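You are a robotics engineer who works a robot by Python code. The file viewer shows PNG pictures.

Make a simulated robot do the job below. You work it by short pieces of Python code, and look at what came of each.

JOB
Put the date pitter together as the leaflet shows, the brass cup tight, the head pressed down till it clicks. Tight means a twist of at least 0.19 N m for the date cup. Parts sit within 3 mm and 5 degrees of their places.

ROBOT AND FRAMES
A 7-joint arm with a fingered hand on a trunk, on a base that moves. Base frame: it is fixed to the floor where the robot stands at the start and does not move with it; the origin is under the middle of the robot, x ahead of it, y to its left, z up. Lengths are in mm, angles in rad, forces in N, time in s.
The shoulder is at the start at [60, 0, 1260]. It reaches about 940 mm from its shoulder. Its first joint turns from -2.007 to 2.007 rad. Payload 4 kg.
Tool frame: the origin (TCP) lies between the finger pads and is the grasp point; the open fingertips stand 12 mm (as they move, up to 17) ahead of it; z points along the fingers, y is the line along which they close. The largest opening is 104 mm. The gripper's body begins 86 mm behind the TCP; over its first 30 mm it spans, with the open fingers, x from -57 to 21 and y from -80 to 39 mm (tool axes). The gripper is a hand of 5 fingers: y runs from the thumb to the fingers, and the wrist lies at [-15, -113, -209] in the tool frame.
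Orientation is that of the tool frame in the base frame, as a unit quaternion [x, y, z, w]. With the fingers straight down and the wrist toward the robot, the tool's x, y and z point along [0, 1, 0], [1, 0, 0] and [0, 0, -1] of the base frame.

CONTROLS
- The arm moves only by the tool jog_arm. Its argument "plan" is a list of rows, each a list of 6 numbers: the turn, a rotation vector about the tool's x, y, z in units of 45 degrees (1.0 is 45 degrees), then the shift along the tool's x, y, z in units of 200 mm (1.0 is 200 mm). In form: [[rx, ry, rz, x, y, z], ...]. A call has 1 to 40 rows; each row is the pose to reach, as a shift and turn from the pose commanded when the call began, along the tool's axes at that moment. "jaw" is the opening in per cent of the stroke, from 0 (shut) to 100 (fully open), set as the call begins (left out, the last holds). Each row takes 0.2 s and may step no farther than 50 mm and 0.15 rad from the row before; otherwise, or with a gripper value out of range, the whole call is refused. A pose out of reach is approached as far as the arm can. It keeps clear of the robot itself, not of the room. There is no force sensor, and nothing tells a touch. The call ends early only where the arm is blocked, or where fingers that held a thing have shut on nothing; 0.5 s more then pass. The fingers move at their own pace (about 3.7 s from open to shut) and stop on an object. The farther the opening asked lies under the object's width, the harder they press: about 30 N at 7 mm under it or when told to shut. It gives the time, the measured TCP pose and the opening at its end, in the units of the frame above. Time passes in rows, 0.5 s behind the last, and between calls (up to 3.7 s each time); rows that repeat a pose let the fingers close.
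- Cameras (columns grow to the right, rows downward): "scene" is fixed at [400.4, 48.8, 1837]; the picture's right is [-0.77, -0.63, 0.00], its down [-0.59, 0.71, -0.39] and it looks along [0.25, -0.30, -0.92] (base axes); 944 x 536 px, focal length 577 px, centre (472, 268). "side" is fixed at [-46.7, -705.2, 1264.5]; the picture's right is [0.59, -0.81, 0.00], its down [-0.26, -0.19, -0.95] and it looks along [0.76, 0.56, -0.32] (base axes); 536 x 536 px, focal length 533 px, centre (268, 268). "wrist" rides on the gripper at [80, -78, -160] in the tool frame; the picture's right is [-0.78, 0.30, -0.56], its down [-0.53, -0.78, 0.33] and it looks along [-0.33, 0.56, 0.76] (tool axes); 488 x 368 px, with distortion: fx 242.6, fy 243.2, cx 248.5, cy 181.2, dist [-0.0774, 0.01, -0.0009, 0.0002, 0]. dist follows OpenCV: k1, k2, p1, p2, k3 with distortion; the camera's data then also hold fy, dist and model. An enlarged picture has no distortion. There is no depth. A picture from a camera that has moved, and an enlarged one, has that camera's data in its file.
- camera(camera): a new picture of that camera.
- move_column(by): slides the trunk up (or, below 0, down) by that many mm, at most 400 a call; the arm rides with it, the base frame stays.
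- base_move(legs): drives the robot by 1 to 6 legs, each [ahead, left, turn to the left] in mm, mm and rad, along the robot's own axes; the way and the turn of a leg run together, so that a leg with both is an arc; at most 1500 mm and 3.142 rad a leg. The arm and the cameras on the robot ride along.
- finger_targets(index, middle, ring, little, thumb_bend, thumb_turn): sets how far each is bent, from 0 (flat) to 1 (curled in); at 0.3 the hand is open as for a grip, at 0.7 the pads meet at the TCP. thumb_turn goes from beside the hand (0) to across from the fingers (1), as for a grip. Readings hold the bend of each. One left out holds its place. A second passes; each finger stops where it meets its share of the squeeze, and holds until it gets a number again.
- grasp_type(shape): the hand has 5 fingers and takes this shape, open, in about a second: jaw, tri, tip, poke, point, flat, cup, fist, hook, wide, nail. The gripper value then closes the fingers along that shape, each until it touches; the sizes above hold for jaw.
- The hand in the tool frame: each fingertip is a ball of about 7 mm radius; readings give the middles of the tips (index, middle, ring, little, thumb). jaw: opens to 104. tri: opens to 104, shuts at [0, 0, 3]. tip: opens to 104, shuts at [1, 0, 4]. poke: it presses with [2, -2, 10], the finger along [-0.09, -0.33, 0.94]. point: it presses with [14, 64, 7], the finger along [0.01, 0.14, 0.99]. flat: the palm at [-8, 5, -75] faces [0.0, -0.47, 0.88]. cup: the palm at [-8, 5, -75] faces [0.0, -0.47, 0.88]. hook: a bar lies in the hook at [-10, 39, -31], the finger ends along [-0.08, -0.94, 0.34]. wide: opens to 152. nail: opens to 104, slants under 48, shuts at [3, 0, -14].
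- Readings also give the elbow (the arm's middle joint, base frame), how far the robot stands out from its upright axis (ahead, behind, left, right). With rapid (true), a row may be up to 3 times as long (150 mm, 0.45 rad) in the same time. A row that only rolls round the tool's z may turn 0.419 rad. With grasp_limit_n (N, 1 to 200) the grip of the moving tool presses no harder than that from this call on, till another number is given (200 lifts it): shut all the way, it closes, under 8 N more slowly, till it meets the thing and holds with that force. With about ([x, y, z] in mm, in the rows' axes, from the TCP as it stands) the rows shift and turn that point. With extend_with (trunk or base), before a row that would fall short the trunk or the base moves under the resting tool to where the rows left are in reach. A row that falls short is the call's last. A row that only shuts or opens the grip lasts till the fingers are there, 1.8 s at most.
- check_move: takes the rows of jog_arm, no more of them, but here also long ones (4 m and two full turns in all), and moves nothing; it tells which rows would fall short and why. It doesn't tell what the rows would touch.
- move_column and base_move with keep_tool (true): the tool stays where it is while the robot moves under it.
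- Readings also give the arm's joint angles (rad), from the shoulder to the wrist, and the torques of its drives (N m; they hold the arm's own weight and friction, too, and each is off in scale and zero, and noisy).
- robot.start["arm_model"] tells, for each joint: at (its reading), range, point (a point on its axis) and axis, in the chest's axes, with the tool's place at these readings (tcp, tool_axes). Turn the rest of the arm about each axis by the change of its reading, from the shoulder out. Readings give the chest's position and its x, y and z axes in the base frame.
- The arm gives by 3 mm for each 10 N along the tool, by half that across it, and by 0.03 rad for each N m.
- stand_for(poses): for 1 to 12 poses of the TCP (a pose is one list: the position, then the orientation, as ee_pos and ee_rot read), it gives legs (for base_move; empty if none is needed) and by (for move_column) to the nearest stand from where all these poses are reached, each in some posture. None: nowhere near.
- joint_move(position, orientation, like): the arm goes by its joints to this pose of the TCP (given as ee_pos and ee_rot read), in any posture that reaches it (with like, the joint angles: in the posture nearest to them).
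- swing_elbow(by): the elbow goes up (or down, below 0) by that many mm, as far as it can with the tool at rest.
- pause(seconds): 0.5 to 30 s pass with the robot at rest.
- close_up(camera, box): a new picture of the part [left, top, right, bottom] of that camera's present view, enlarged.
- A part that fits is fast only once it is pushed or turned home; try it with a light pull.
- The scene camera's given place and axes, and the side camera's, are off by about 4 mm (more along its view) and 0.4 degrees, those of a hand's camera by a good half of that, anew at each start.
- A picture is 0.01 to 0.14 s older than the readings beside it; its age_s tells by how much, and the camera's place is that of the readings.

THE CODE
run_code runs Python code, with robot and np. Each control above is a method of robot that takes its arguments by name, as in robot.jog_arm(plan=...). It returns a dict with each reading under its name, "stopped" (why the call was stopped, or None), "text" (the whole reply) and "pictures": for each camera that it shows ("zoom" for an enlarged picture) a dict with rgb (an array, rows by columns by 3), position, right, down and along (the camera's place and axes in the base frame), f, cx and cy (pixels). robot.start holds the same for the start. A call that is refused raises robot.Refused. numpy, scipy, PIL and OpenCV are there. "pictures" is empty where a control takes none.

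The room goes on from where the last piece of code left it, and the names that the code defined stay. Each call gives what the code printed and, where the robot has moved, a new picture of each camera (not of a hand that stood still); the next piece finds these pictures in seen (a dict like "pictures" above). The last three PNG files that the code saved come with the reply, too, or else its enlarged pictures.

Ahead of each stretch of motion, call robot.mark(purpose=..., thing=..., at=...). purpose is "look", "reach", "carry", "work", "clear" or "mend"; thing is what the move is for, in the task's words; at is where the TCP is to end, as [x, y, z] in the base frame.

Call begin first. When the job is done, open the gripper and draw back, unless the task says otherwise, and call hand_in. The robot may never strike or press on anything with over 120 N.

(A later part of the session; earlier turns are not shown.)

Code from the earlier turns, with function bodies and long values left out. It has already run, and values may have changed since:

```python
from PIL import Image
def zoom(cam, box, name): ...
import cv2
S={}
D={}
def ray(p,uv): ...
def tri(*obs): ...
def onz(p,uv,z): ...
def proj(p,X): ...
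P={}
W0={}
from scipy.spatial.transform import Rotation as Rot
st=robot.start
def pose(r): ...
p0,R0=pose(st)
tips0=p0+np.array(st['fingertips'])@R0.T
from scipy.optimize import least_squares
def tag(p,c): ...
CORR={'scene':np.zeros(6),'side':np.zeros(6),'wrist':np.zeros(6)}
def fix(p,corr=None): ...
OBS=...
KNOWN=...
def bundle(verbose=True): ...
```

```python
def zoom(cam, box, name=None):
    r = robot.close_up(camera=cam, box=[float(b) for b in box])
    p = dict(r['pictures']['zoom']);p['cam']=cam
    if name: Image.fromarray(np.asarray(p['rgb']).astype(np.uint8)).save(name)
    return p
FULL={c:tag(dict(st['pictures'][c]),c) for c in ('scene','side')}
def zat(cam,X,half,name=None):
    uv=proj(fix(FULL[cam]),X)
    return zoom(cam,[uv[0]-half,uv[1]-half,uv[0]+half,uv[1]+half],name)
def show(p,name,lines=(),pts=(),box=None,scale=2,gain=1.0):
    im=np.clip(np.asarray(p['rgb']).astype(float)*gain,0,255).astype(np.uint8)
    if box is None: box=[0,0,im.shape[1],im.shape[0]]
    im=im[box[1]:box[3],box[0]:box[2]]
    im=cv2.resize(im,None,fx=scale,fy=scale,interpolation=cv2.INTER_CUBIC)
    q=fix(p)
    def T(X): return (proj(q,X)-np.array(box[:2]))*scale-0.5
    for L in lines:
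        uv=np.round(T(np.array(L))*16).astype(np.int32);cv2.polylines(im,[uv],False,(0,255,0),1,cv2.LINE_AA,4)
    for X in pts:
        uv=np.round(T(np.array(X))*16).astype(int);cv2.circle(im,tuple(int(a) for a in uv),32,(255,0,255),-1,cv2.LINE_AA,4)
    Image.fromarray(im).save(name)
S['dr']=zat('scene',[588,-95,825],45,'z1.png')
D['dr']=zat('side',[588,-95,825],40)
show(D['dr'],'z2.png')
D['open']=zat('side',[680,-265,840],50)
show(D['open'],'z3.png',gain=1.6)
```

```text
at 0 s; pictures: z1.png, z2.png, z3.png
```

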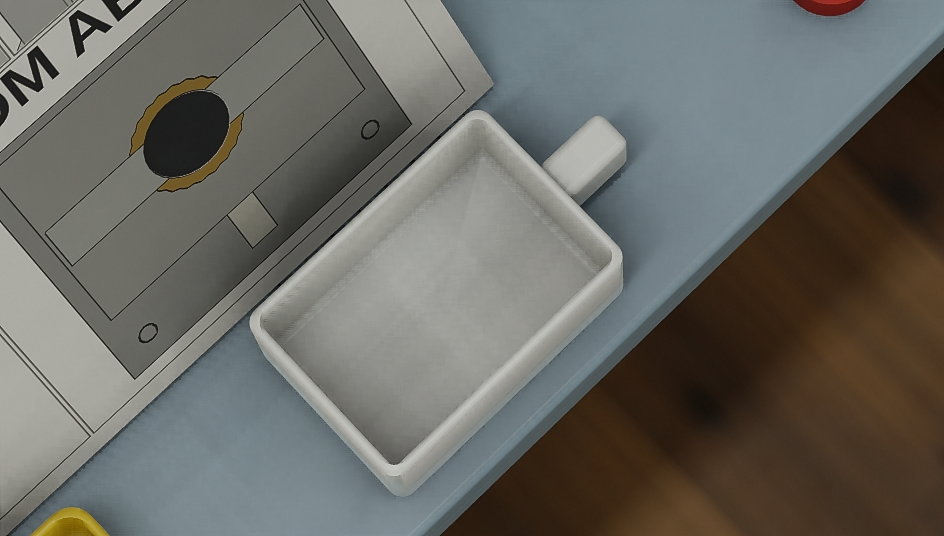

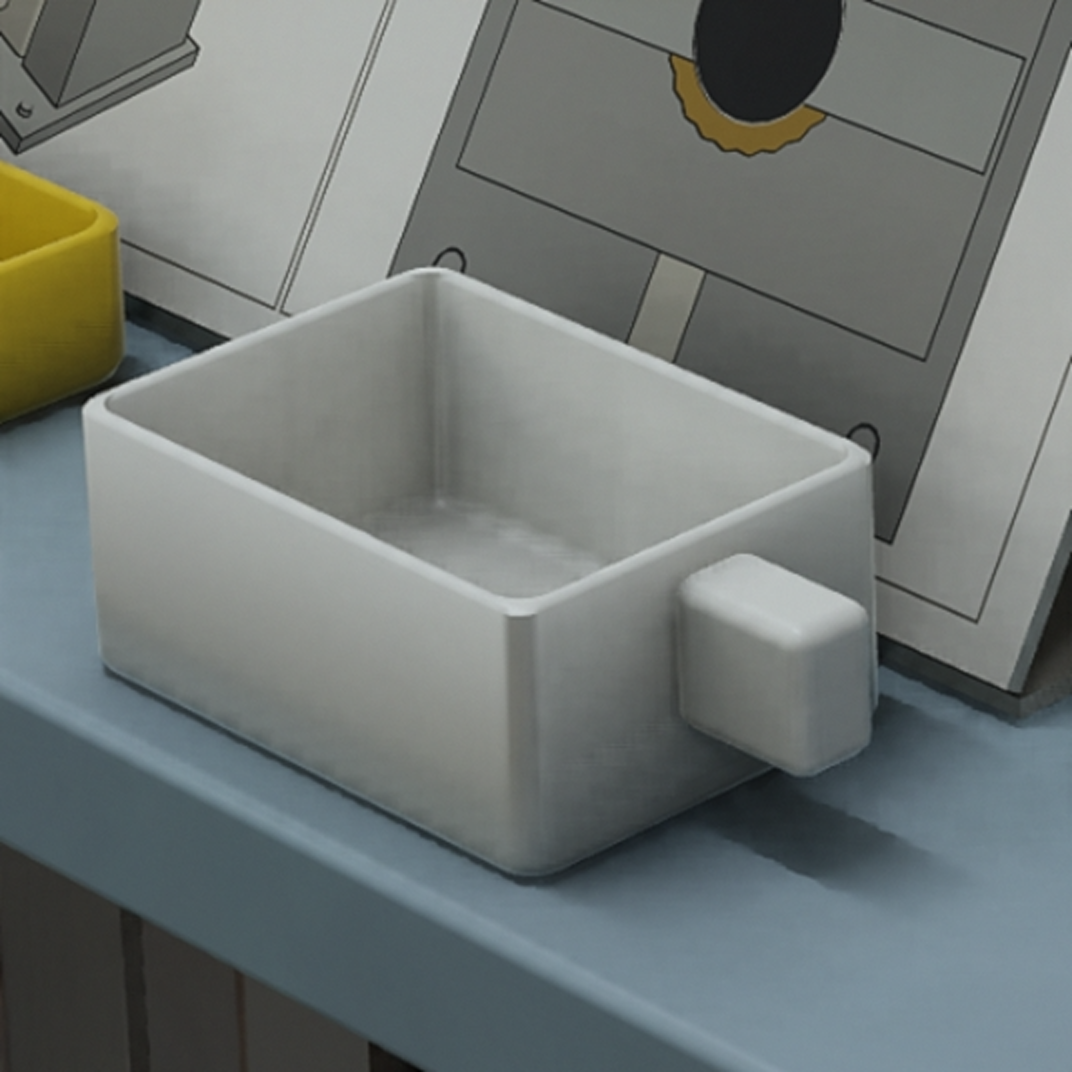

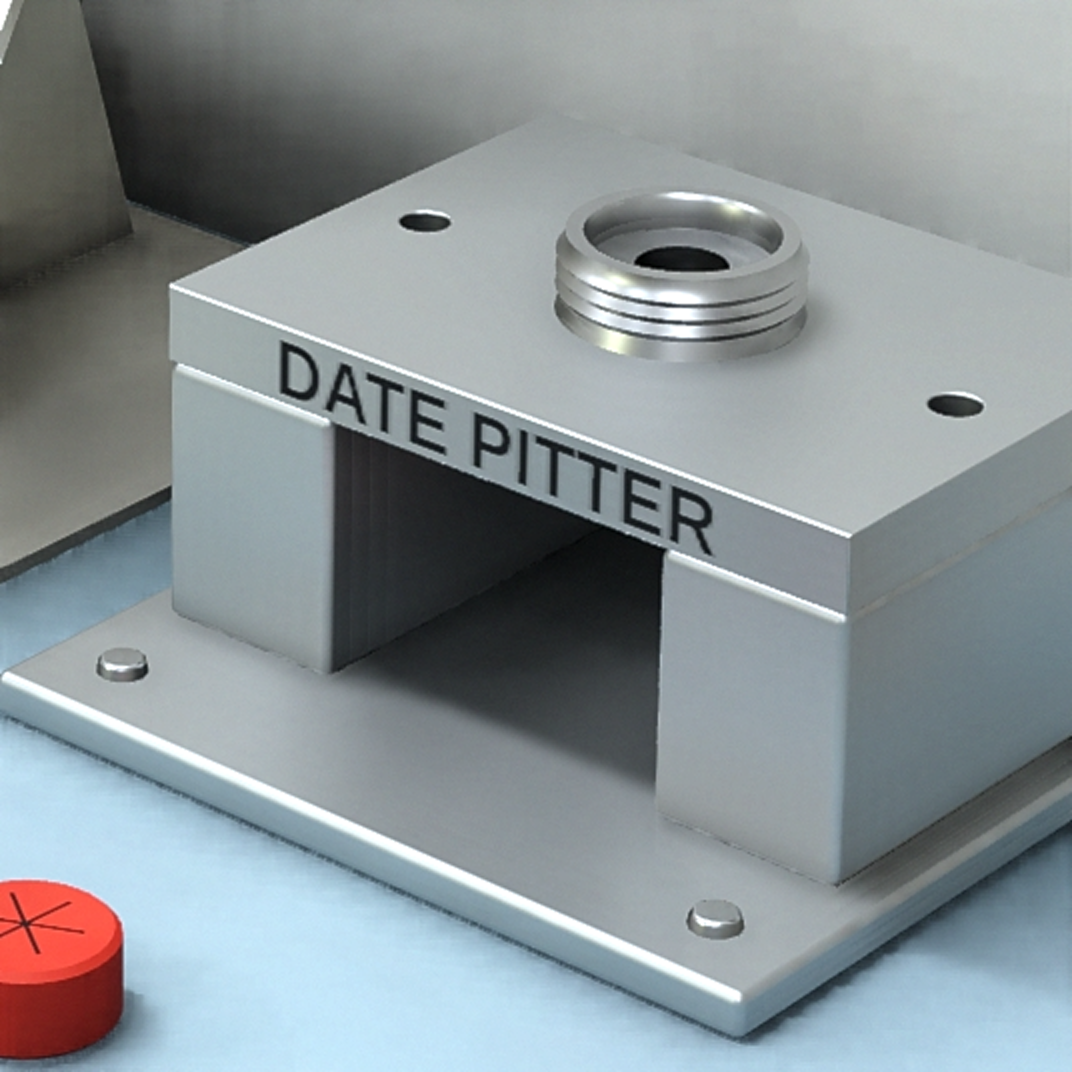

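```python
def Rz(a): return Rot.from_euler('z',a,degrees=True).as_matrix()
d=(P['holeL']-P['holeR'])+(P['top FL']-P['top FR'])+(P['top BL']-P['top BR'])+(P['screwL']-P['screwR'])+(P['plate FL']-P['plate FR'])
yawB=np.degrees(np.arctan2(-d[0],d[1]));RB=Rz(yawB);OB=(P['holeL']+P['holeR'])/2
print('yaw',yawB,OB)
def toB(X): return (np.array(X)-OB)@RB
def fromB(x): return OB+np.array(x,float)@RB.T
for n in OBS: print(n,toB(P[n]))
def onplane(p,uv,X0,n):
    o,d=ray(fix(p),uv);return o+d*((X0-o)@n)/(d@n)
Xf=(P['top FL']+P['top FR'])/2
for nm,uv in (('open TL',(333,420)),('open BL',(332,674)),('open TR',(664,547)),('open BR',(657,816)),('body BR',(840,886)),('body BL',(173,612))):
    print(nm,toB(onplane(D['open'],np.array(uv)/2,Xf,RB[:,0])))
print('plate bottom',onplane(D['open'],np.array((742,1039))/2,P['plate FR'],RB[:,0]))
print('floor-left wall',toB(onz(fix(D['open']),np.array((590,535))/2,804.5)),toB(onz(fix(D['open']),np.array((400,637))/2,804.5)))
# drawer (virtual sharp corners)
for nm,a,b in (('c1',(478,106),(880,455)),('c2',(628,256),(519,622)),('c3',(395,483),(76,405)),('c4',(245,321),(433,262)),
               ('h1',(599,112),(872,606)),('h2',(629,141),(798,644)),('h3',(571,194),(677,585)),('h4',(541,164),(750,549))):
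    P['d'+nm],e=tri((fix(S['dr']),a),(fix(D['dr']),np.array(b)/2));print(nm,P['d'+nm],toB(P['d'+nm]),e)
# leaflet
for nm,a,b in (('leaf TR',(365,215),(294,196)),('leaf BR',(441,333),(240,349)),('leaf BL',(256,503),(114,292)),('table FR',(612,232),(408,478))):
    P[nm],e=tri((fix(FULL['scene']),a),(fix(FULL['side']),b));print(nm,P[nm],toB(P[nm]),e)
print('table back', toB(onz(fix(S['head']),(230,315),798.5)),toB(onz(fix(D['head']),(482,412),798.5)))
print('wall foot', toB(onz(fix(FULL['scene']),(600,180),0)),toB(onz(fix(FULL['scene']),(670,115),0)))
print('leg foot', onz(fix(FULL['scene']),(541,342),0),toB(onz(fix(FULL['scene']),(541,342),0)), onz(fix(FULL['scene']),(368,511),0))
```

```text
yaw -6.167063920386833 [ 718.1 -268.7  867.9]
holeL [ 0.2 55.4 -0. ]
holeR [ -0.2 -55.4   0. ]
top FL [-50.3  70.1  -0. ]
top FR [-50.3 -70.    0. ]
top BR [ 54.7 -70.7  -0.1]
top BL [54.3 70.4 -0.1]
screwL [-70.1  62.7 -60.7]
screwR [-70.7 -62.2 -60.5]
plate FL [-84.5  77.4 -63.7]
plate FR [-83.9 -77.8 -63.6]
red [-152.     9.   -55.7]
cup top [ -95.7 -182.6  -19.7]
knob [   9.1 -186.2  152.8]
open TL [-50.3  33.5 -13.6]
open BL [-50.3  32.7 -60.5]
open TR [-50.3 -35.1 -13.8]
open BR [-50.3 -35.8 -61.7]
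body BR [-50.3 -71.6 -60.6]
body BL [-50.3  68.6 -61.3]
plate bottom [ 626.3 -336.9  797.3]
floor-left wall [ 25.6  36.3 -63.4] [-27.8  36.3 -63.4]
c1 [ 616.7 -132.1  836.7] [-115.5  125.   -31.2] [0.2, 0.2]
c2 [ 552.5 -125.5  836. ] [-180.   124.6  -31.9] [0.1, 0.1]
c3 [562.7 -32.2 836.3] [-179.9  218.5  -31.6] [0.8, 0.8]
c4 [627.1 -39.2 836.6] [-115.1  218.4  -31.4] [0.2, 0.2]
h1 [ 588.2 -154.6  832.4] [-141.4   99.4  -35.5] [0.2, 0.2]
h2 [ 575.3 -153.4  832. ] [-154.4   99.3  -36. ] [0.2, 0.2]
h3 [ 578.3 -129.8  832.1] [-153.9  123.1  -35.8] [0.1, 0.1]
h4 [ 591.2 -131.1  832.6] [-141.   123.2  -35.3] [0.0, 0.0]
leaf TR [ 775.  -163.1 1065.3] [ 45.2 111.1 197.4] [0.8, 0.8]
leaf BR [ 626.  -147.   802.6] [-104.7  111.1  -65.3] [0.8, 0.8]
leaf BL [673.2 271.  802. ] [-102.6  531.7  -65.9] [0.4, 0.4]
table FR [ 497.4 -526.1  794. ] [-191.8 -279.7  -73.9] [1.1, 1.1]
table back [  96.  -110.8  -69.4] [  93.3 -281.5  -69.4]
wall foot [ 101.5 -838.9 -867.9] [  102.3 -1255.2  -867.9]
leg foot [ 529.2 -483.4    0. ] [-164.8 -233.7 -867.9] [616.  248.8   0. ]
at 0 s; pictures: none, as the robot has not moved
```

```python
S['hd']=zat('scene',[707,-455,930],55,'z1.png')
D['hd']=zat('side',[707,-455,960],55)
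show(D['hd'],'z2.png',gain=1.4)
D['cup']=zat('side',[603,-440,825],40)
show(D['cup'],'z3.png',gain=1.5)
```

```text
at 0 s; pictures: z1.png, z2.png, z3.png
```

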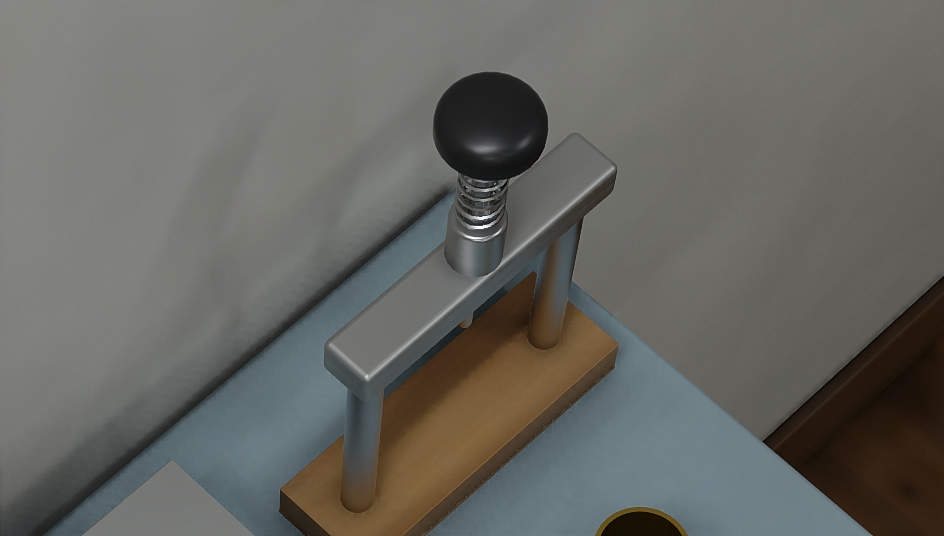

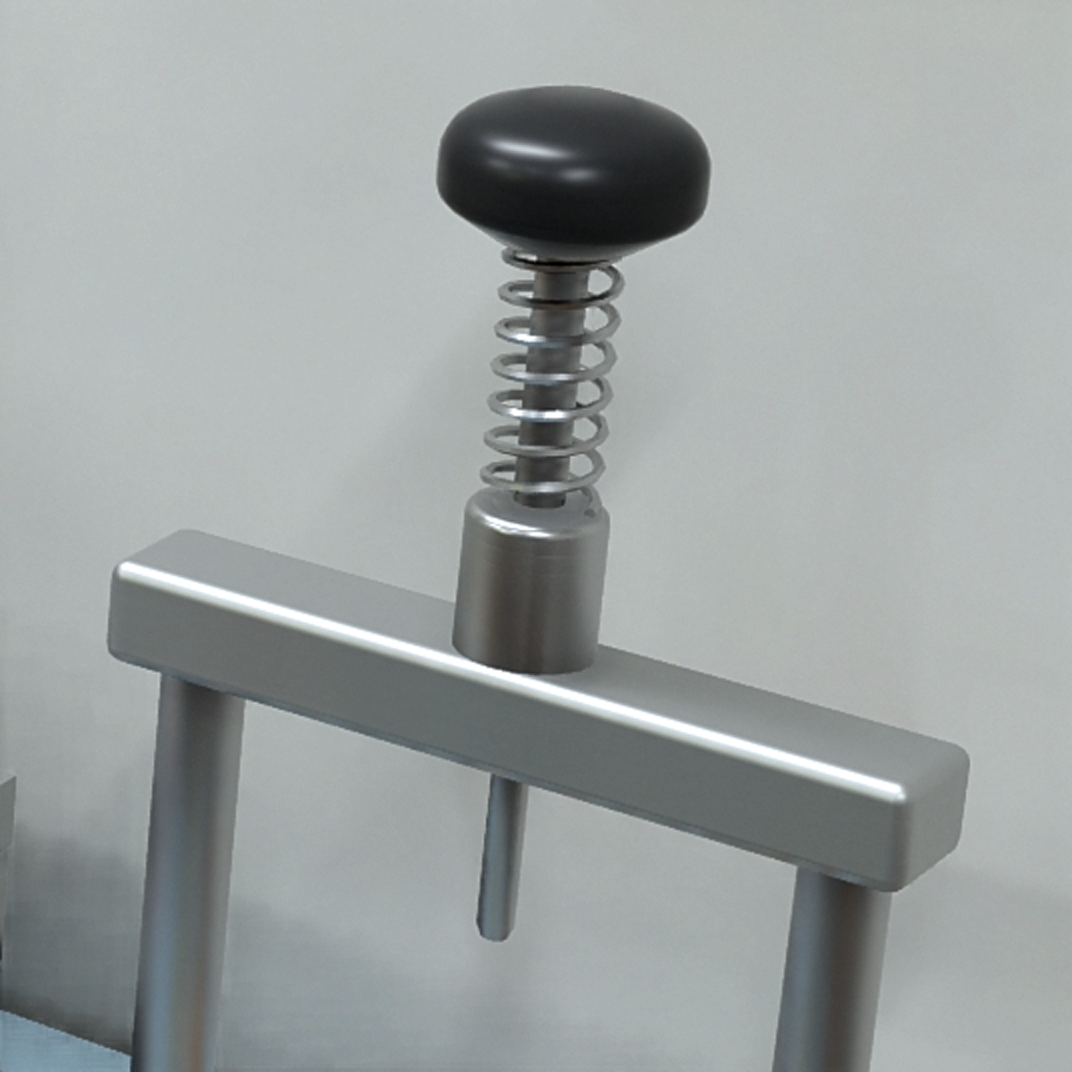

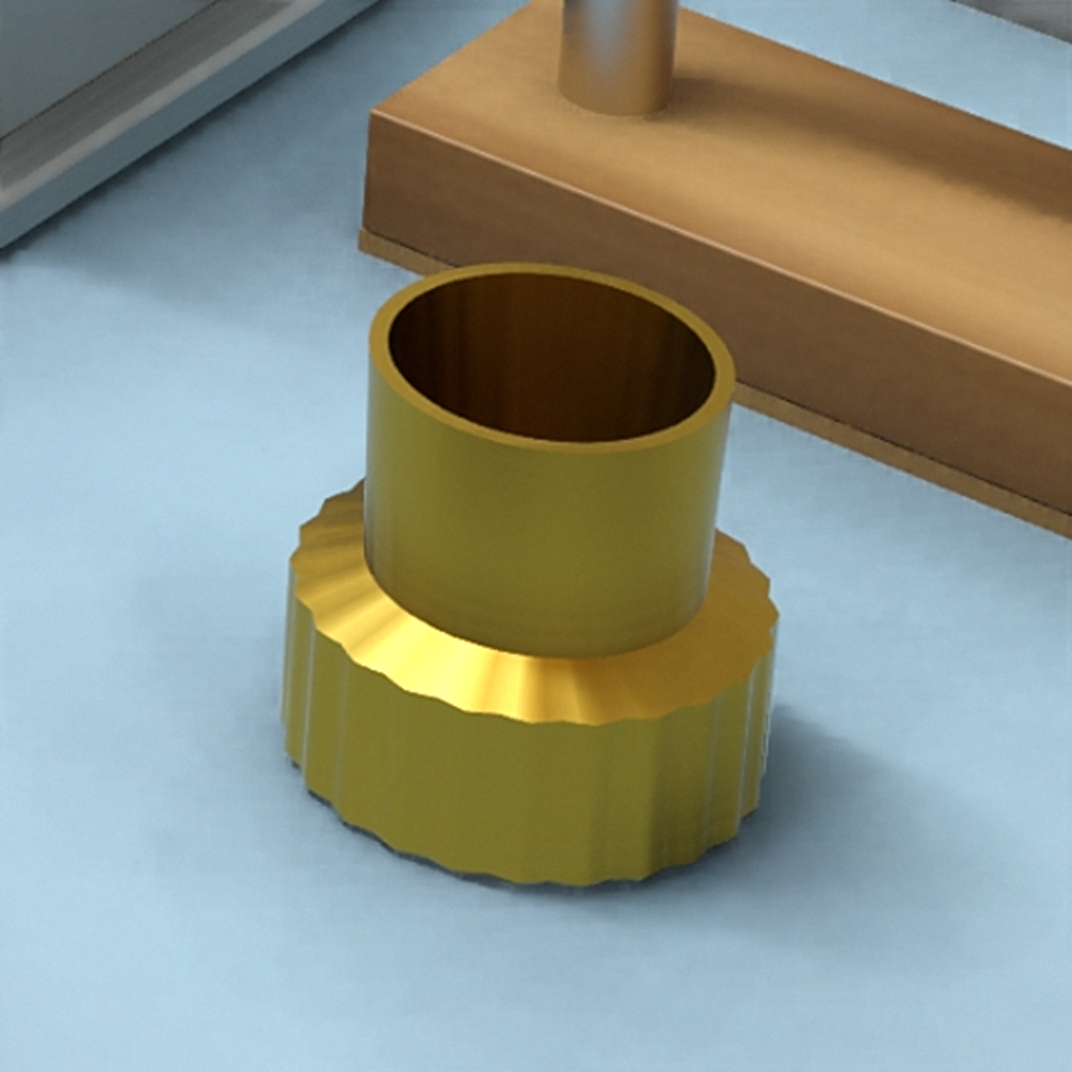

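```python
def circ(c,r,n=48):
    a=np.linspace(0,2*np.pi,n+1);return np.array(c,float)+np.stack([r*np.cos(a),r*np.sin(a),0*a],1)
def boxl(lo,hi):
    x0,y0,z0=lo;x1,y1,z1=hi
    L=[np.array([[x0,y0,z],[x1,y0,z],[x1,y1,z],[x0,y1,z],[x0,y0,z]],float) for z in (z0,z1)]
    return L+[np.array([[x,y,z0],[x,y,z1]],float) for x in (x0,x1) for y in (y0,y1)]
def place(L,p,R): return [np.array(p)+l@R.T for l in L]
ZT=798.0
for nm,a,b in (('bFL',(367,382),(110,566)),('bFR',(620,168),(902,796)),('bBR',(576,130),(974,748)),('bBL',(321,343),(186,526)),('pin',(465,324),(494,934))):
    P[nm],e=tri((fix(S['hd']),a),(fix(D['hd']),np.array(b)/2));print(nm,P[nm],toB(P[nm]),e)
print('leg',toB(tri((fix(S['hd']),(357.5,497)),(fix(D['cup']),(615/2,92/2)))[0]), toB(tri((fix(S['hd']),(544.5,335)),(fix(D['head']),(358,414)))[0]))
print('boss',toB(tri((fix(S['base']),(446.5,195.5)),(fix(D['open']),(684/2,234/2)))[0]))
M_cup=[circ([0,0,0],25),circ([0,0,19.5],25),circ([0,0,26],18),circ([0,0,50],18),circ([0,0,50],16)]
M_disc=[circ([0,0,0],14),circ([0,0,13],14),circ([0,0,14],13)]
M_base=boxl([-50.3,-70,-14],[54.5,70,0])+[circ([0,55.3,0],4.5),circ([0,-55.3,0],4.5),circ([0,0,0],20),circ([0,0,15],18.5),circ([0,0,15],16),circ([0,0,9],14.5),np.array([[-50.3,34.3,-14],[-50.3,34.3,-62],[-50.3,-34.3,-62],[-50.3,-34.3,-14]])]+boxl([-85,-78,-70],[59,78,-62])
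M_dr=boxl([0,-32,0],[94,32,38.4])+boxl([-25,-6.5,14],[0,6.5,34.3])
M_head=boxl([-11.5,-67.5,-16],[11.5,67.5,0])+[circ([0,0,0],11),circ([0,0,22],11),circ([0,0,82],20)]+[circ([0,s*55.3,z],r) for s in (1,-1) for z,r in ((-16,7),(-122.5,7))]
show(D['cup'],'z1.png',place(M_cup,[603.3,-439.9,ZT],np.eye(3)),gain=1.3,scale=1.5)
show(D['open'],'z2.png',place(M_base,OB,RB)+place(M_disc,[568,-243.4,ZT],np.eye(3)),gain=1.4)
show(S['base'],'z3.png',place(M_base,OB,RB)+place(M_disc,[568,-243.4,ZT],np.eye(3))+place(M_cup,[603.3,-439.9,ZT],np.eye(3)),box=[200,0,944,536],scale=1.8)
```

```text
bFL [ 703.4 -386.2  939.6] [  -2.  -118.4   71.7] [0.1, 0.1]
bFR [ 687.4 -520.4  940.3] [  -3.5 -253.6   72.4] [0.1, 0.1]
bBR [ 710.9 -523.8  940.4] [  20.2 -254.4   72.5] [0.1, 0.1]
bBL [ 727.2 -388.7  939.6] [  21.9 -118.3   71.7] [0.3, 0.3]
pin [ 706.9 -455.   890.8] [   8.9 -186.4   22.9] [0.2, 0.2]
leg [  10.1 -131.3  -50.4] [   9.4 -242.2  -49.3]
boss [-0.3  0.1 13.6]
at 0 s; pictures: z1.png, z2.png, z3.png
```

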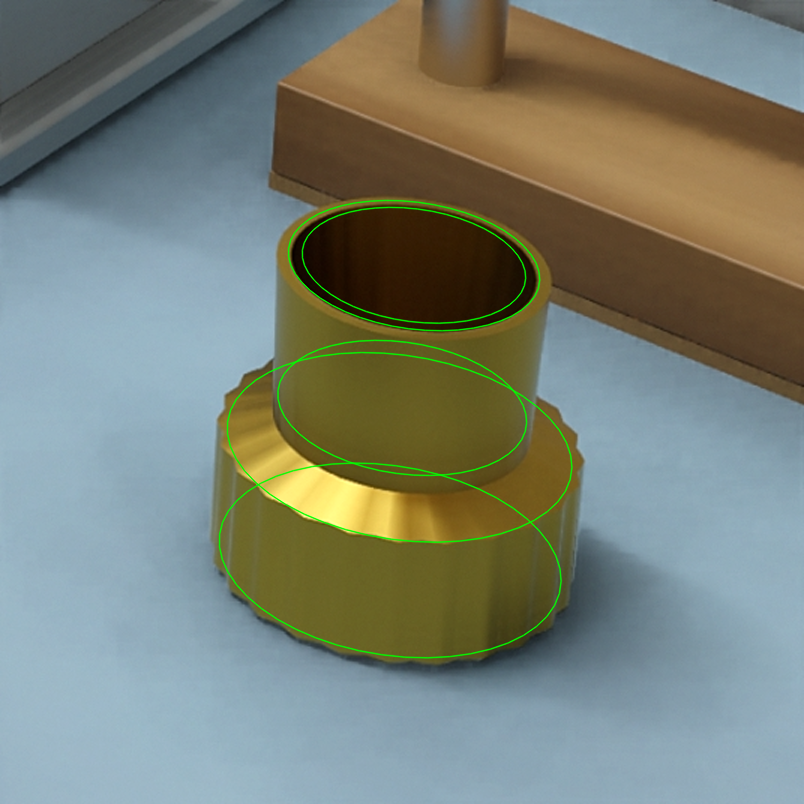

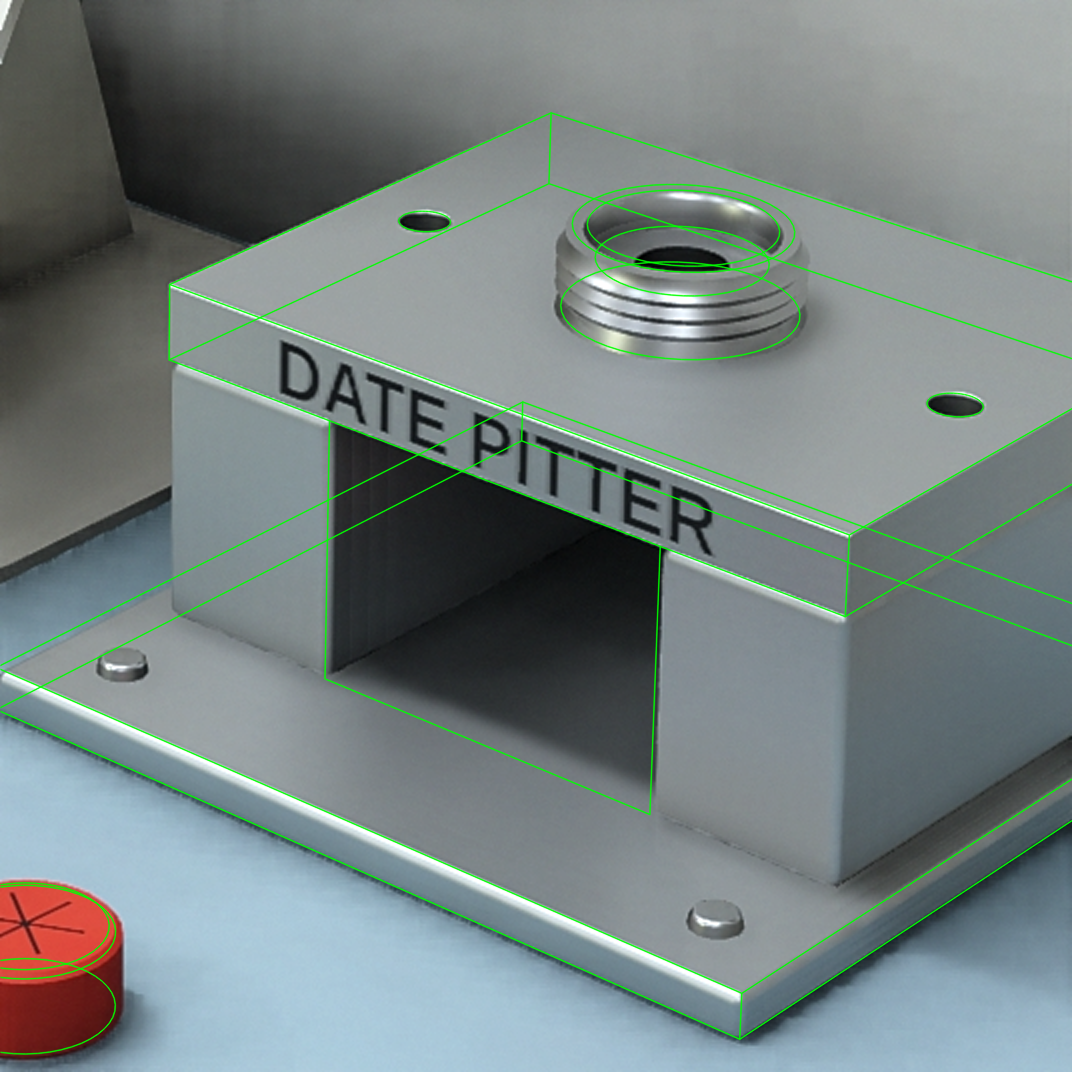

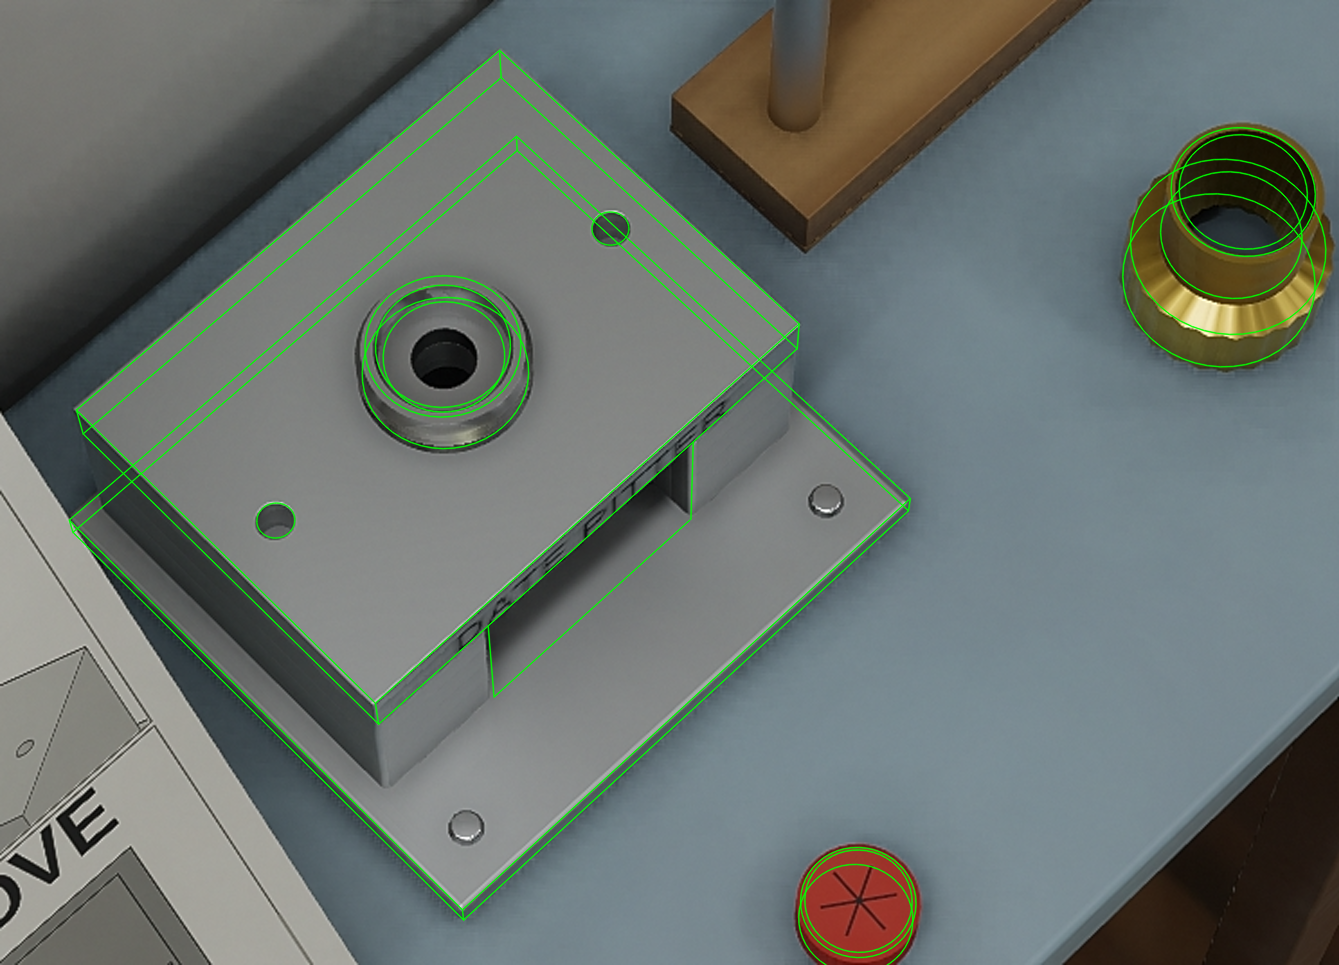

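```python
from scipy.spatial.transform import Slerp
M_cup=[circ([0,0,0],26.4),circ([0,0,20],26.4),circ([0,0,24],19.7),circ([0,0,50],19.7),circ([0,0,50],17.7)]
M_disc=[circ([0,0,0],15),circ([0,0,13],15),circ([0,0,14],14)]
AM=st['arm_model'];Q0=np.array(AM['at']);QR=np.array(AM['range']);JP=np.array(AM['point']);JA=np.array(AM['axis']);JA/=np.linalg.norm(JA,axis=1)[:,None]
def rod(a,t):
    K=np.array([[0,-a[2],a[1]],[a[2],0,-a[0]],[-a[1],a[0],0]]);return np.eye(3)+np.sin(t)*K+(1-np.cos(t))*K@K
def fk(q):
    R=np.eye(3);t=np.zeros(3);pts=[];ax=[]
    for i in range(7):
        pts.append(R@JP[i]+t);ax.append(R@JA[i])
        Ri=rod(JA[i],q[i]-Q0[i]);t=R@(JP[i]-Ri@JP[i])+t;R=R@Ri
    return R@np.array(AM['tcp'])+t,R@np.array(AM['tool_axes']).T,np.array(pts),np.array(ax)
def ik(q,p,R,it=25):
    q=q.copy()
    for _ in range(it):
        pp,RR,pts,ax=fk(q);e=np.concatenate([(p-pp)/300,Rot.from_matrix(R@RR.T).as_rotvec()])
        if np.linalg.norm(e)<1e-3:break
        J=np.concatenate([np.cross(ax,pp-pts).T/300,ax.T])
        q=np.clip(q+J.T@np.linalg.solve(J@J.T+1e-3*np.eye(6),e),QR[:,0],QR[:,1])
    return q,np.linalg.norm(e)
RDOWN=np.array([[0,1,0],[1,0,0],[0,0,-1.]])
def Ry(a): return Rot.from_euler('y',a,degrees=True).as_matrix()
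def Rx(a): return Rot.from_euler('x',a,degrees=True).as_matrix()
def ori(psi=0,tilt=0,lean=0): return RB@Rz(psi)@RDOWN@Ry(tilt)@Rx(lean)
def interp(keys,dl=40,da=.14):
    out=[]
    for (pa,Ra),(pb,Rb) in zip(keys[:-1],keys[1:]):
        rv=Rot.from_matrix(Ra.T@Rb).as_rotvec();n=max(1,int(np.ceil(max(np.linalg.norm(pb-pa)/dl,np.linalg.norm(rv)/da))))
        out+=[(pa+(pb-pa)*k/n,Ra@Rot.from_rotvec(rv*k/n).as_matrix()) for k in range(1,n+1)]
    return out
KEYS=[('dr above',fromB([-147,100,10]),ori(0,30)),('dr',fromB([-147,111,-43]),ori(0,30)),('pre',fromB([-165,0,-25]),ori(-90,30)),('in',fromB([-62,0,-35]),ori(-90,30)),
('disc',fromB([-152,9,-58]),ori(0)),('discin',fromB([0,0,20]),ori(0)),('cup',fromB([-96,-183,-32]),ori(70)),('c0',fromB([0,0,40]),ori(100)),('c1',fromB([0,0,40]),ori(-25)),('c0',fromB([0,0,40]),ori(100)),('c1',fromB([0,0,40]),ori(0)),
('head',fromB([9,-208,66]),ori(0,22)),('headin',fromB([0,-22,130]),ori(0,22))]
def sim(x,y,h,z,verbose=False):
    C=np.array([x,y,z]);RC=Rz(h);q=Q0.copy();pp,RR,_,_=fk(q);cur=(C+RC@pp,RC@RR);worst=0;step=0;m6=9;marg=9;trav=0
    for nm,p,R in KEYS:
        for pi,Ri in interp([cur,(p,R)],50,.2):
            qn,e=ik(q,RC.T@(pi-C),RC.T@Ri);worst=max(worst,e);step=max(step,abs(qn-q).max());trav+=abs(qn-q).sum();q=qn;m6=min(m6,abs(q[5]));marg=min(marg,(q-QR[:,0]).min(),(QR[:,1]-q).min())
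        cur=(p,R)
        if verbose: print(nm,np.round(q,2).tolist(),'elbow',C+RC@fk(q)[2][3])
    return [round(float(v),2) for v in (worst,step,m6,marg,trav)]
for x,y in ((170,-80),(170,-160),(165,-240),(155,-320),(210,-160),(210,-60)):
    for z in (1260,1130,1000): print(x,y,z,sim(x,y,0,z))
print(robot.stand_for(poses=[list(map(float,p))+list(map(float,Rot.from_matrix(R).as_quat())) for n,p,R in KEYS[1:]])['text'])
```

```text
170 -80 1260 [0.85, 0.78, 0.19, 0.0, 47.65]
170 -80 1130 [0.29, 1.01, 0.21, 0.0, 42.78]
170 -80 1000 [0.07, 0.92, 0.0, 0.0, 43.05]
170 -160 1260 [0.86, 0.39, 0.31, 0.0, 42.79]
170 -160 1130 [0.41, 1.25, 0.03, 0.0, 44.94]
170 -160 1000 [0.06, 0.93, 0.04, 0.0, 44.99]
165 -240 1260 [0.95, 0.35, 0.25, 0.0, 42.25]
165 -240 1130 [0.3, 0.91, 0.06, 0.0, 46.71]
165 -240 1000 [0.08, 0.87, 0.03, 0.0, 48.45]
155 -320 1260 [1.09, 1.07, 0.32, 0.0, 50.32]
155 -320 1130 [0.18, 0.81, 0.03, 0.0, 46.63]
155 -320 1000 [0.02, 0.77, 0.05, 0.0, 52.46]
210 -160 1260 [0.77, 0.39, 0.42, 0.0, 40.76]
210 -160 1130 [1.19, 0.9, 0.52, 0.0, 45.48]
210 -160 1000 [0.33, 1.11, 0.01, 0.0, 45.64]
210 -60 1260 [0.78, 0.64, 0.3, 0.0, 43.42]
210 -60 1130 [0.42, 1.24, 0.38, 0.0, 43.24]
210 -60 1000 [0.05, 1.04, 0.06, 0.0, 42.83]
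legs: [[225.0, -150.0, 0.0]]
by: 0.0
at 0 s; pictures: scene, wrist, side
```

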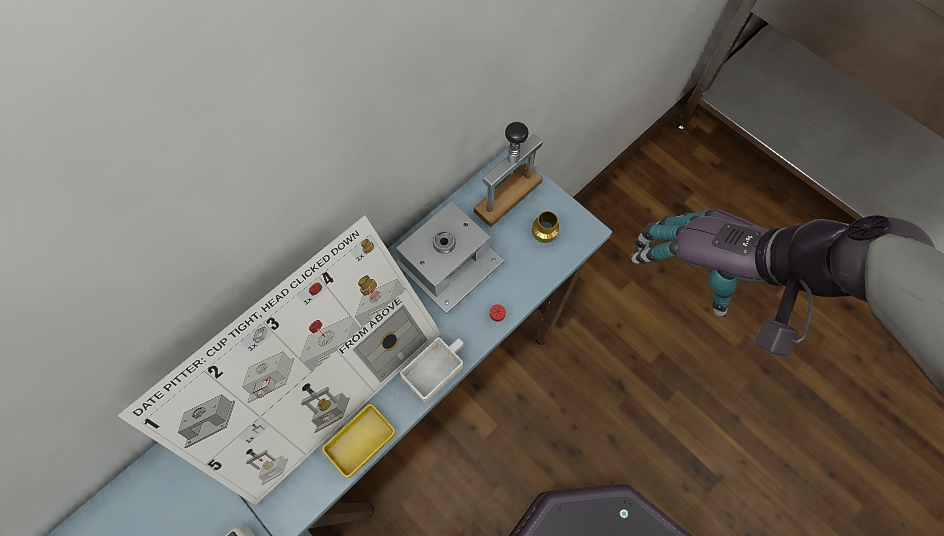

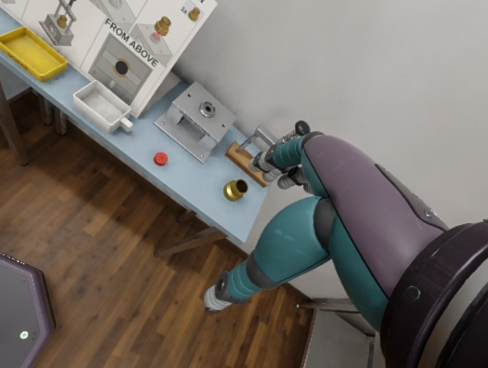

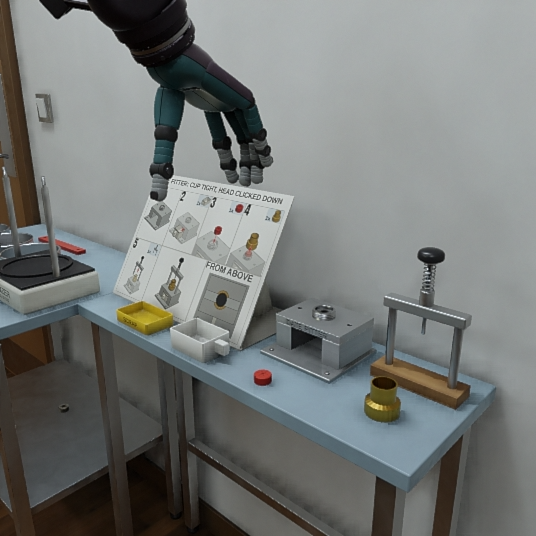

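```python
for a in ((210,-160,0,1260),(210,-160,0,1000),(170,-300,0,1000),(190,-200,0,900)):
    print(a);print(sim(*a,verbose=True))
```

```text
(210, -160, 0, 1260)
dr above [0.83, 1.26, 0.27, 2.26, 2.41, 0.8, -3.0] elbow [ 494.7 -405.  1367.1]
dr [0.73, 1.43, 0.21, 2.15, 2.43, 0.89, -3.0] elbow [ 526.4 -391.7 1310.1]
pre [1.37, 2.09, 0.7, 2.29, 2.86, 1.93, -3.0] elbow [ 331.2 -457.1 1086.5]
in [1.24, 2.07, 0.95, 2.12, 2.86, 1.79, -3.0] elbow [ 370.4 -449.5 1092.1]
disc [0.18, 1.36, -0.19, 2.21, 2.86, 1.09, -3.0] elbow [ 606.4 -219.3 1332.8]
discin [0.17, 1.03, -0.17, 1.97, 2.74, 0.54, -2.82] elbow [ 565.6 -209.6 1439.5]
cup [0.71, 1.31, -0.3, 1.4, 1.06, 1.09, -2.78] elbow [ 526.5 -379.7 1349. ]
c0 [0.28, 1.17, -0.24, 1.38, 0.87, 1.16, -2.64] elbow [ 578.3 -249.3 1397.9]
c1 [-0.36, 1.11, -0.61, 2.0, 2.86, 0.42, -2.11] elbow [ 562.2  -48.2 1416.2]
c0 [-0.01, 1.31, -0.71, 1.38, 1.29, 1.43, -2.79] elbow [ 607.3 -157.5 1351.2]
c1 [-0.18, 1.09, -0.56, 1.99, 2.5, 0.68, -2.3] elbow [ 574.2 -103.  1422.6]
head [0.52, 1.21, -0.57, 1.45, 1.67, 1.11, -1.73] elbow [ 553.3 -323.5 1382.4]
headin [0.16, 0.87, -0.5, 1.95, 1.85, 0.89, -1.83] elbow [ 532.6 -201.3 1486.9]
[0.77, 0.39, 0.42, 0.0, 40.76]
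(210, -160, 0, 1000)
dr above [0.81, 0.08, 0.33, 2.51, 1.54, 0.61, -1.56] elbow [ 289.4 -180.8 1348.9]
dr [0.77, 0.33, 0.35, 2.54, 1.96, 0.56, -2.06] elbow [ 350.5 -237.9 1331.5]
pre [-1.46, 0.75, -1.41, 2.61, 2.86, -0.12, -0.8] elbow [ 295.3   77.1 1256.9]
in [-1.08, 0.8, -1.16, 2.31, 2.86, -0.16, -0.84] elbow [ 388.1   61.2 1244.5]
disc [-0.82, 0.89, -1.45, 2.55, 2.0, 1.04, -1.9] elbow [ 454.2   40.6 1220. ]
discin [-0.75, 0.87, -1.46, 2.04, 1.64, 0.95, -1.36] elbow [ 465.1   23.3 1225.5]
cup [0.23, 1.02, -1.1, 1.58, 1.26, 1.75, -2.7] elbow [ 560.2 -227.  1182.7]
c0 [-0.18, 0.91, -1.06, 1.41, 1.14, 1.84, -2.58] elbow [ 541.4 -110.1 1214.7]
c1 [-0.93, 1.0, -1.61, 2.03, 1.45, 0.83, -0.72] elbow [ 445.7   75.8 1190. ]
c0 [-0.16, 0.89, -1.02, 1.41, 1.12, 1.81, -2.56] elbow [ 537.3 -115.7 1221.1]
c1 [-0.77, 0.79, -1.47, 2.02, 1.54, 0.91, -1.31] elbow [ 447.7   14.2 1246.2]
head [0.23, 0.9, -1.12, 1.47, 1.54, 1.5, -1.32] elbow [ 534.9 -222.9 1219.2]
headin [-0.46, 0.58, -1.39, 1.82, 1.38, 1.26, -1.11] elbow [ 441.1  -73.1 1292.6]
[0.33, 1.11, 0.01, 0.0, 45.64]
(170, -300, 0, 1000)
dr above [0.34, 0.15, 0.54, 2.45, 2.52, 0.26, -2.03] elbow [ 277.7 -316.6 1346.4]
dr [0.01, 0.36, 0.25, 2.46, 2.86, 0.46, -2.37] elbow [ 352.3 -300.9 1327.8]
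pre [-1.66, 0.71, -1.15, 2.32, 2.86, -0.61, -0.46] elbow [ 208.2  -70.8 1264.4]
in [-1.27, 0.81, -1.0, 2.06, 2.86, -0.56, -0.59] elbow [ 303.9  -56.  1240.3]
disc [-1.41, 0.79, -1.35, 2.47, 2.04, 0.52, -1.42] elbow [ 269.2  -52.8 1245.3]
discin [-1.05, 0.75, -1.29, 1.97, 1.37, 0.58, -0.89] elbow [ 348.   -93.9 1257.4]
cup [-0.07, 0.77, -0.95, 1.85, 1.22, 1.44, -2.52] elbow [ 473.2 -281.1 1250.5]
c0 [-0.35, 0.79, -0.82, 1.42, 1.11, 1.59, -2.28] elbow [ 462.1 -213.2 1246.8]
c1 [-1.21, 0.99, -1.52, 1.9, 1.09, 0.71, -0.11] elbow [ 333.7  -25.5 1191.3]
c0 [-0.31, 0.76, -0.75, 1.42, 1.07, 1.56, -2.26] elbow [ 458.8 -224.5 1253.6]
c1 [-1.04, 0.64, -1.25, 1.95, 1.19, 0.53, -0.76] elbow [ 334.5 -118.8 1280.9]
head [-0.1, 0.64, -0.99, 1.73, 1.42, 1.15, -1.22] elbow [ 437.5 -279.2 1280.7]
headin [-0.79, 0.35, -1.17, 1.87, 1.15, 0.79, -0.74] elbow [ 313.9 -214.3 1328.9]
[0.05, 0.84, 0.03, 0.0, 51.76]
(190, -200, 0, 900)
dr above [0.71, -0.24, 0.38, 2.37, 1.14, 0.7, -0.83] elbow [ 184.9 -144.3 1239.8]
dr [0.65, -0.09, 0.41, 2.45, 1.41, 0.53, -1.13] elbow [ 222.9 -179.5 1248.6]
pre [0.67, -0.26, 0.93, 2.43, -0.81, 0.85, 2.67] elbow [ 179.3 -143.7 1238.6]
in [0.75, 0.29, 1.06, 2.17, -1.26, 1.13, 2.91] elbow [ 322.  -267.7 1235.7]
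disc [-0.25, -0.18, -0.44, 2.44, -0.08, 0.23, -0.03] elbow [ 187.4 -214.9 1244.3]
discin [-0.34, 0.16, -0.6, 1.88, 0.32, 0.5, -0.34] elbow [ 300.  -181.1 1246. ]
cup [0.5, 0.52, -0.46, 1.58, 0.79, 1.5, -2.28] elbow [ 402.9 -282.8 1203.4]
c0 [0.18, 0.56, -0.27, 1.25, 0.7, 1.68, -2.12] elbow [ 433.2 -233.2 1196. ]
c1 [-0.63, 0.15, -0.77, 1.84, -0.27, 0.62, 0.63] elbow [ 292.6 -167.4 1246. ]
c0 [0.18, 0.56, -0.27, 1.25, 0.7, 1.68, -2.12] elbow [ 433.1 -233.6 1196.1]
c1 [-0.35, 0.13, -0.59, 1.85, 0.26, 0.56, -0.29] elbow [ 290.7 -184.3 1247.4]
head [0.41, 0.5, -0.6, 1.4, 1.05, 1.26, -1.0] elbow [ 404.1 -266.5 1206.8]
headin [-0.06, 0.13, -0.58, 1.64, 0.74, 0.99, -0.55] elbow [ 295.2 -196.5 1247.1]
[0.28, 0.97, 0.15, 0.0, 59.81]
at 0 s; pictures: none, as the robot has not moved
```

```python
def ik(q,p,R,it=40,k3=0.0):
    q=q.copy();mid=QR.mean(1);half=(QR[:,1]-QR[:,0])/2
    for i in range(it):
        pp,RR,pts,ax=fk(q);e=np.concatenate([(p-pp)/300,Rot.from_matrix(R@RR.T).as_rotvec()])
        if np.linalg.norm(e)<1e-3 and i>0:break
        J=np.concatenate([np.cross(ax,pp-pts).T/300,ax.T])
        Ji=J.T@np.linalg.inv(J@J.T+1e-3*np.eye(6))
        g=np.zeros(7)
        if i==0:
            g=-0.15*((q-mid)/half)**5;g[2]-=k3*q[2]
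        dq=Ji@e+(np.eye(7)-Ji@J)@g
        q=np.clip(q+dq*min(1,.4/abs(dq).max()),QR[:,0],QR[:,1])
    return q,np.linalg.norm(e)
def sim(x,y,h,z,fam='A',k3=.2,verbose=False,keys=None):
    keys=keys or KEYS
    C=np.array([x,y,z]);RC=Rz(h);q=Q0.copy();pp,RR,_,_=fk(q);cur=(C+RC@pp,RC@RR);worst=0;step=0;m6=9;marg=9;trav=0
    if fam=='B':
        cur=keys[0][1:];q=np.array([0.2,1.,0,2.,-.5,-.8,0])
        for _ in range(10): q,e=ik(q,RC.T@(cur[0]-C),RC.T@cur[1],k3=.5)
        trav+=abs(q-Q0).sum()
    for nm,p,R in keys:
        for pi,Ri in interp([cur,(p,R)],50,.2):
            qn,e=ik(q,RC.T@(pi-C),RC.T@Ri,k3=k3);worst=max(worst,e);step=max(step,abs(qn-q).max());trav+=abs(qn-q).sum();q=qn;m6=min(m6,abs(q[5]));marg=min(marg,(q-QR[:,0]).min(),(QR[:,1]-q).min())
        cur=(p,R)
        if verbose: print(nm,np.round(q,2).tolist(),'elbow',C+RC@fk(q)[2][3])
    return [round(float(v),2) for v in (worst,step,m6,marg,trav)]
for x,y in ((200,-160),(150,-160),(190,-260),(140,-260),(175,-380),(125,-380)):
    for z,f in ((1260,'B'),(1400,'B'),(920,'A'),(840,'A')): print(x,y,z,f,sim(x,y,0,z,f),sim(x,y,0,z,f,k3=0))
```

```text
200 -160 1260 B [0.0, 0.61, 0.06, 0.33, 52.56] [0.0, 0.58, 0.07, 0.28, 60.12]
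200 -160 1400 B [0.0, 0.74, 0.11, 0.37, 49.33] [0.0, 0.56, 0.05, 0.36, 53.29]
200 -160 920 A [0.07, 0.51, 0.04, 0.0, 49.15] [0.05, 0.47, 0.05, 0.0, 47.81]
200 -160 840 A [0.37, 0.67, 0.4, 0.0, 48.92] [0.37, 0.67, 0.4, 0.0, 51.79]
150 -160 1260 B [0.0, 0.73, 0.12, 0.4, 53.01] [0.0, 0.67, 0.13, 0.46, 64.74]
150 -160 1400 B [0.0, 0.57, 0.05, 0.49, 52.84] [0.0, 0.82, 0.13, 0.47, 55.62]
150 -160 920 A [2.58, 0.66, 0.0, 0.0, 45.22] [2.58, 0.61, 0.0, 0.0, 44.72]
150 -160 840 A [0.13, 0.68, 0.3, 0.0, 50.93] [0.14, 0.7, 0.31, 0.0, 51.42]
190 -260 1260 B [0.0, 0.59, 0.03, 0.38, 55.03] [0.0, 0.55, 0.01, 0.32, 57.24]
190 -260 1400 B [0.0, 0.71, 0.03, 0.34, 48.54] [0.0, 0.54, 0.13, 0.28, 51.5]
190 -260 920 A [1.0, 0.8, 0.0, 0.0, 57.62] [1.0, 0.59, 0.0, 0.0, 46.41]
190 -260 840 A [0.24, 0.74, 0.31, 0.0, 50.7] [0.24, 0.75, 0.32, 0.0, 53.49]
140 -260 1260 B [0.0, 0.62, 0.03, 0.49, 54.08] [0.0, 0.66, 0.12, 0.5, 66.77]
140 -260 1400 B [0.0, 0.56, 0.06, 0.53, 54.03] [0.0, 0.66, 0.05, 0.45, 56.21]
140 -260 920 A [1.16, 1.66, 0.04, 0.0, 55.6] [1.16, 1.66, 0.04, 0.0, 49.45]
140 -260 840 A [0.08, 0.67, 0.26, 0.0, 52.46] [0.09, 0.72, 0.29, 0.0, 54.94]
175 -380 1260 B [0.0, 0.45, 0.01, 0.49, 55.61] [0.0, 0.81, 0.04, 0.49, 61.03]
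175 -380 1400 B [0.0, 0.5, 0.2, 0.59, 47.71] [0.0, 0.51, 0.28, 0.45, 48.73]
175 -380 920 A [0.83, 0.85, 0.04, 0.0, 59.11] [0.83, 0.65, 0.06, 0.0, 48.34]
175 -380 840 A [0.05, 0.6, 0.2, 0.0, 56.7] [0.06, 0.71, 0.22, 0.0, 51.24]
125 -380 1260 B [0.0, 0.6, 0.04, 0.61, 58.78] [0.0, 0.58, 0.02, 0.61, 62.92]
125 -380 1400 B [0.0, 0.49, 0.05, 0.72, 55.83] [0.0, 0.78, 0.06, 0.09, 59.08]
125 -380 920 A [0.0, 0.8, 0.0, 0.03, 63.87] [0.0, 0.82, 0.0, 0.03, 58.37]
125 -380 840 A [0.0, 0.82, 0.19, 0.07, 52.67] [0.02, 0.63, 0.19, 0.0, 53.79]
at 0 s; pictures: none, as the robot has not moved
```

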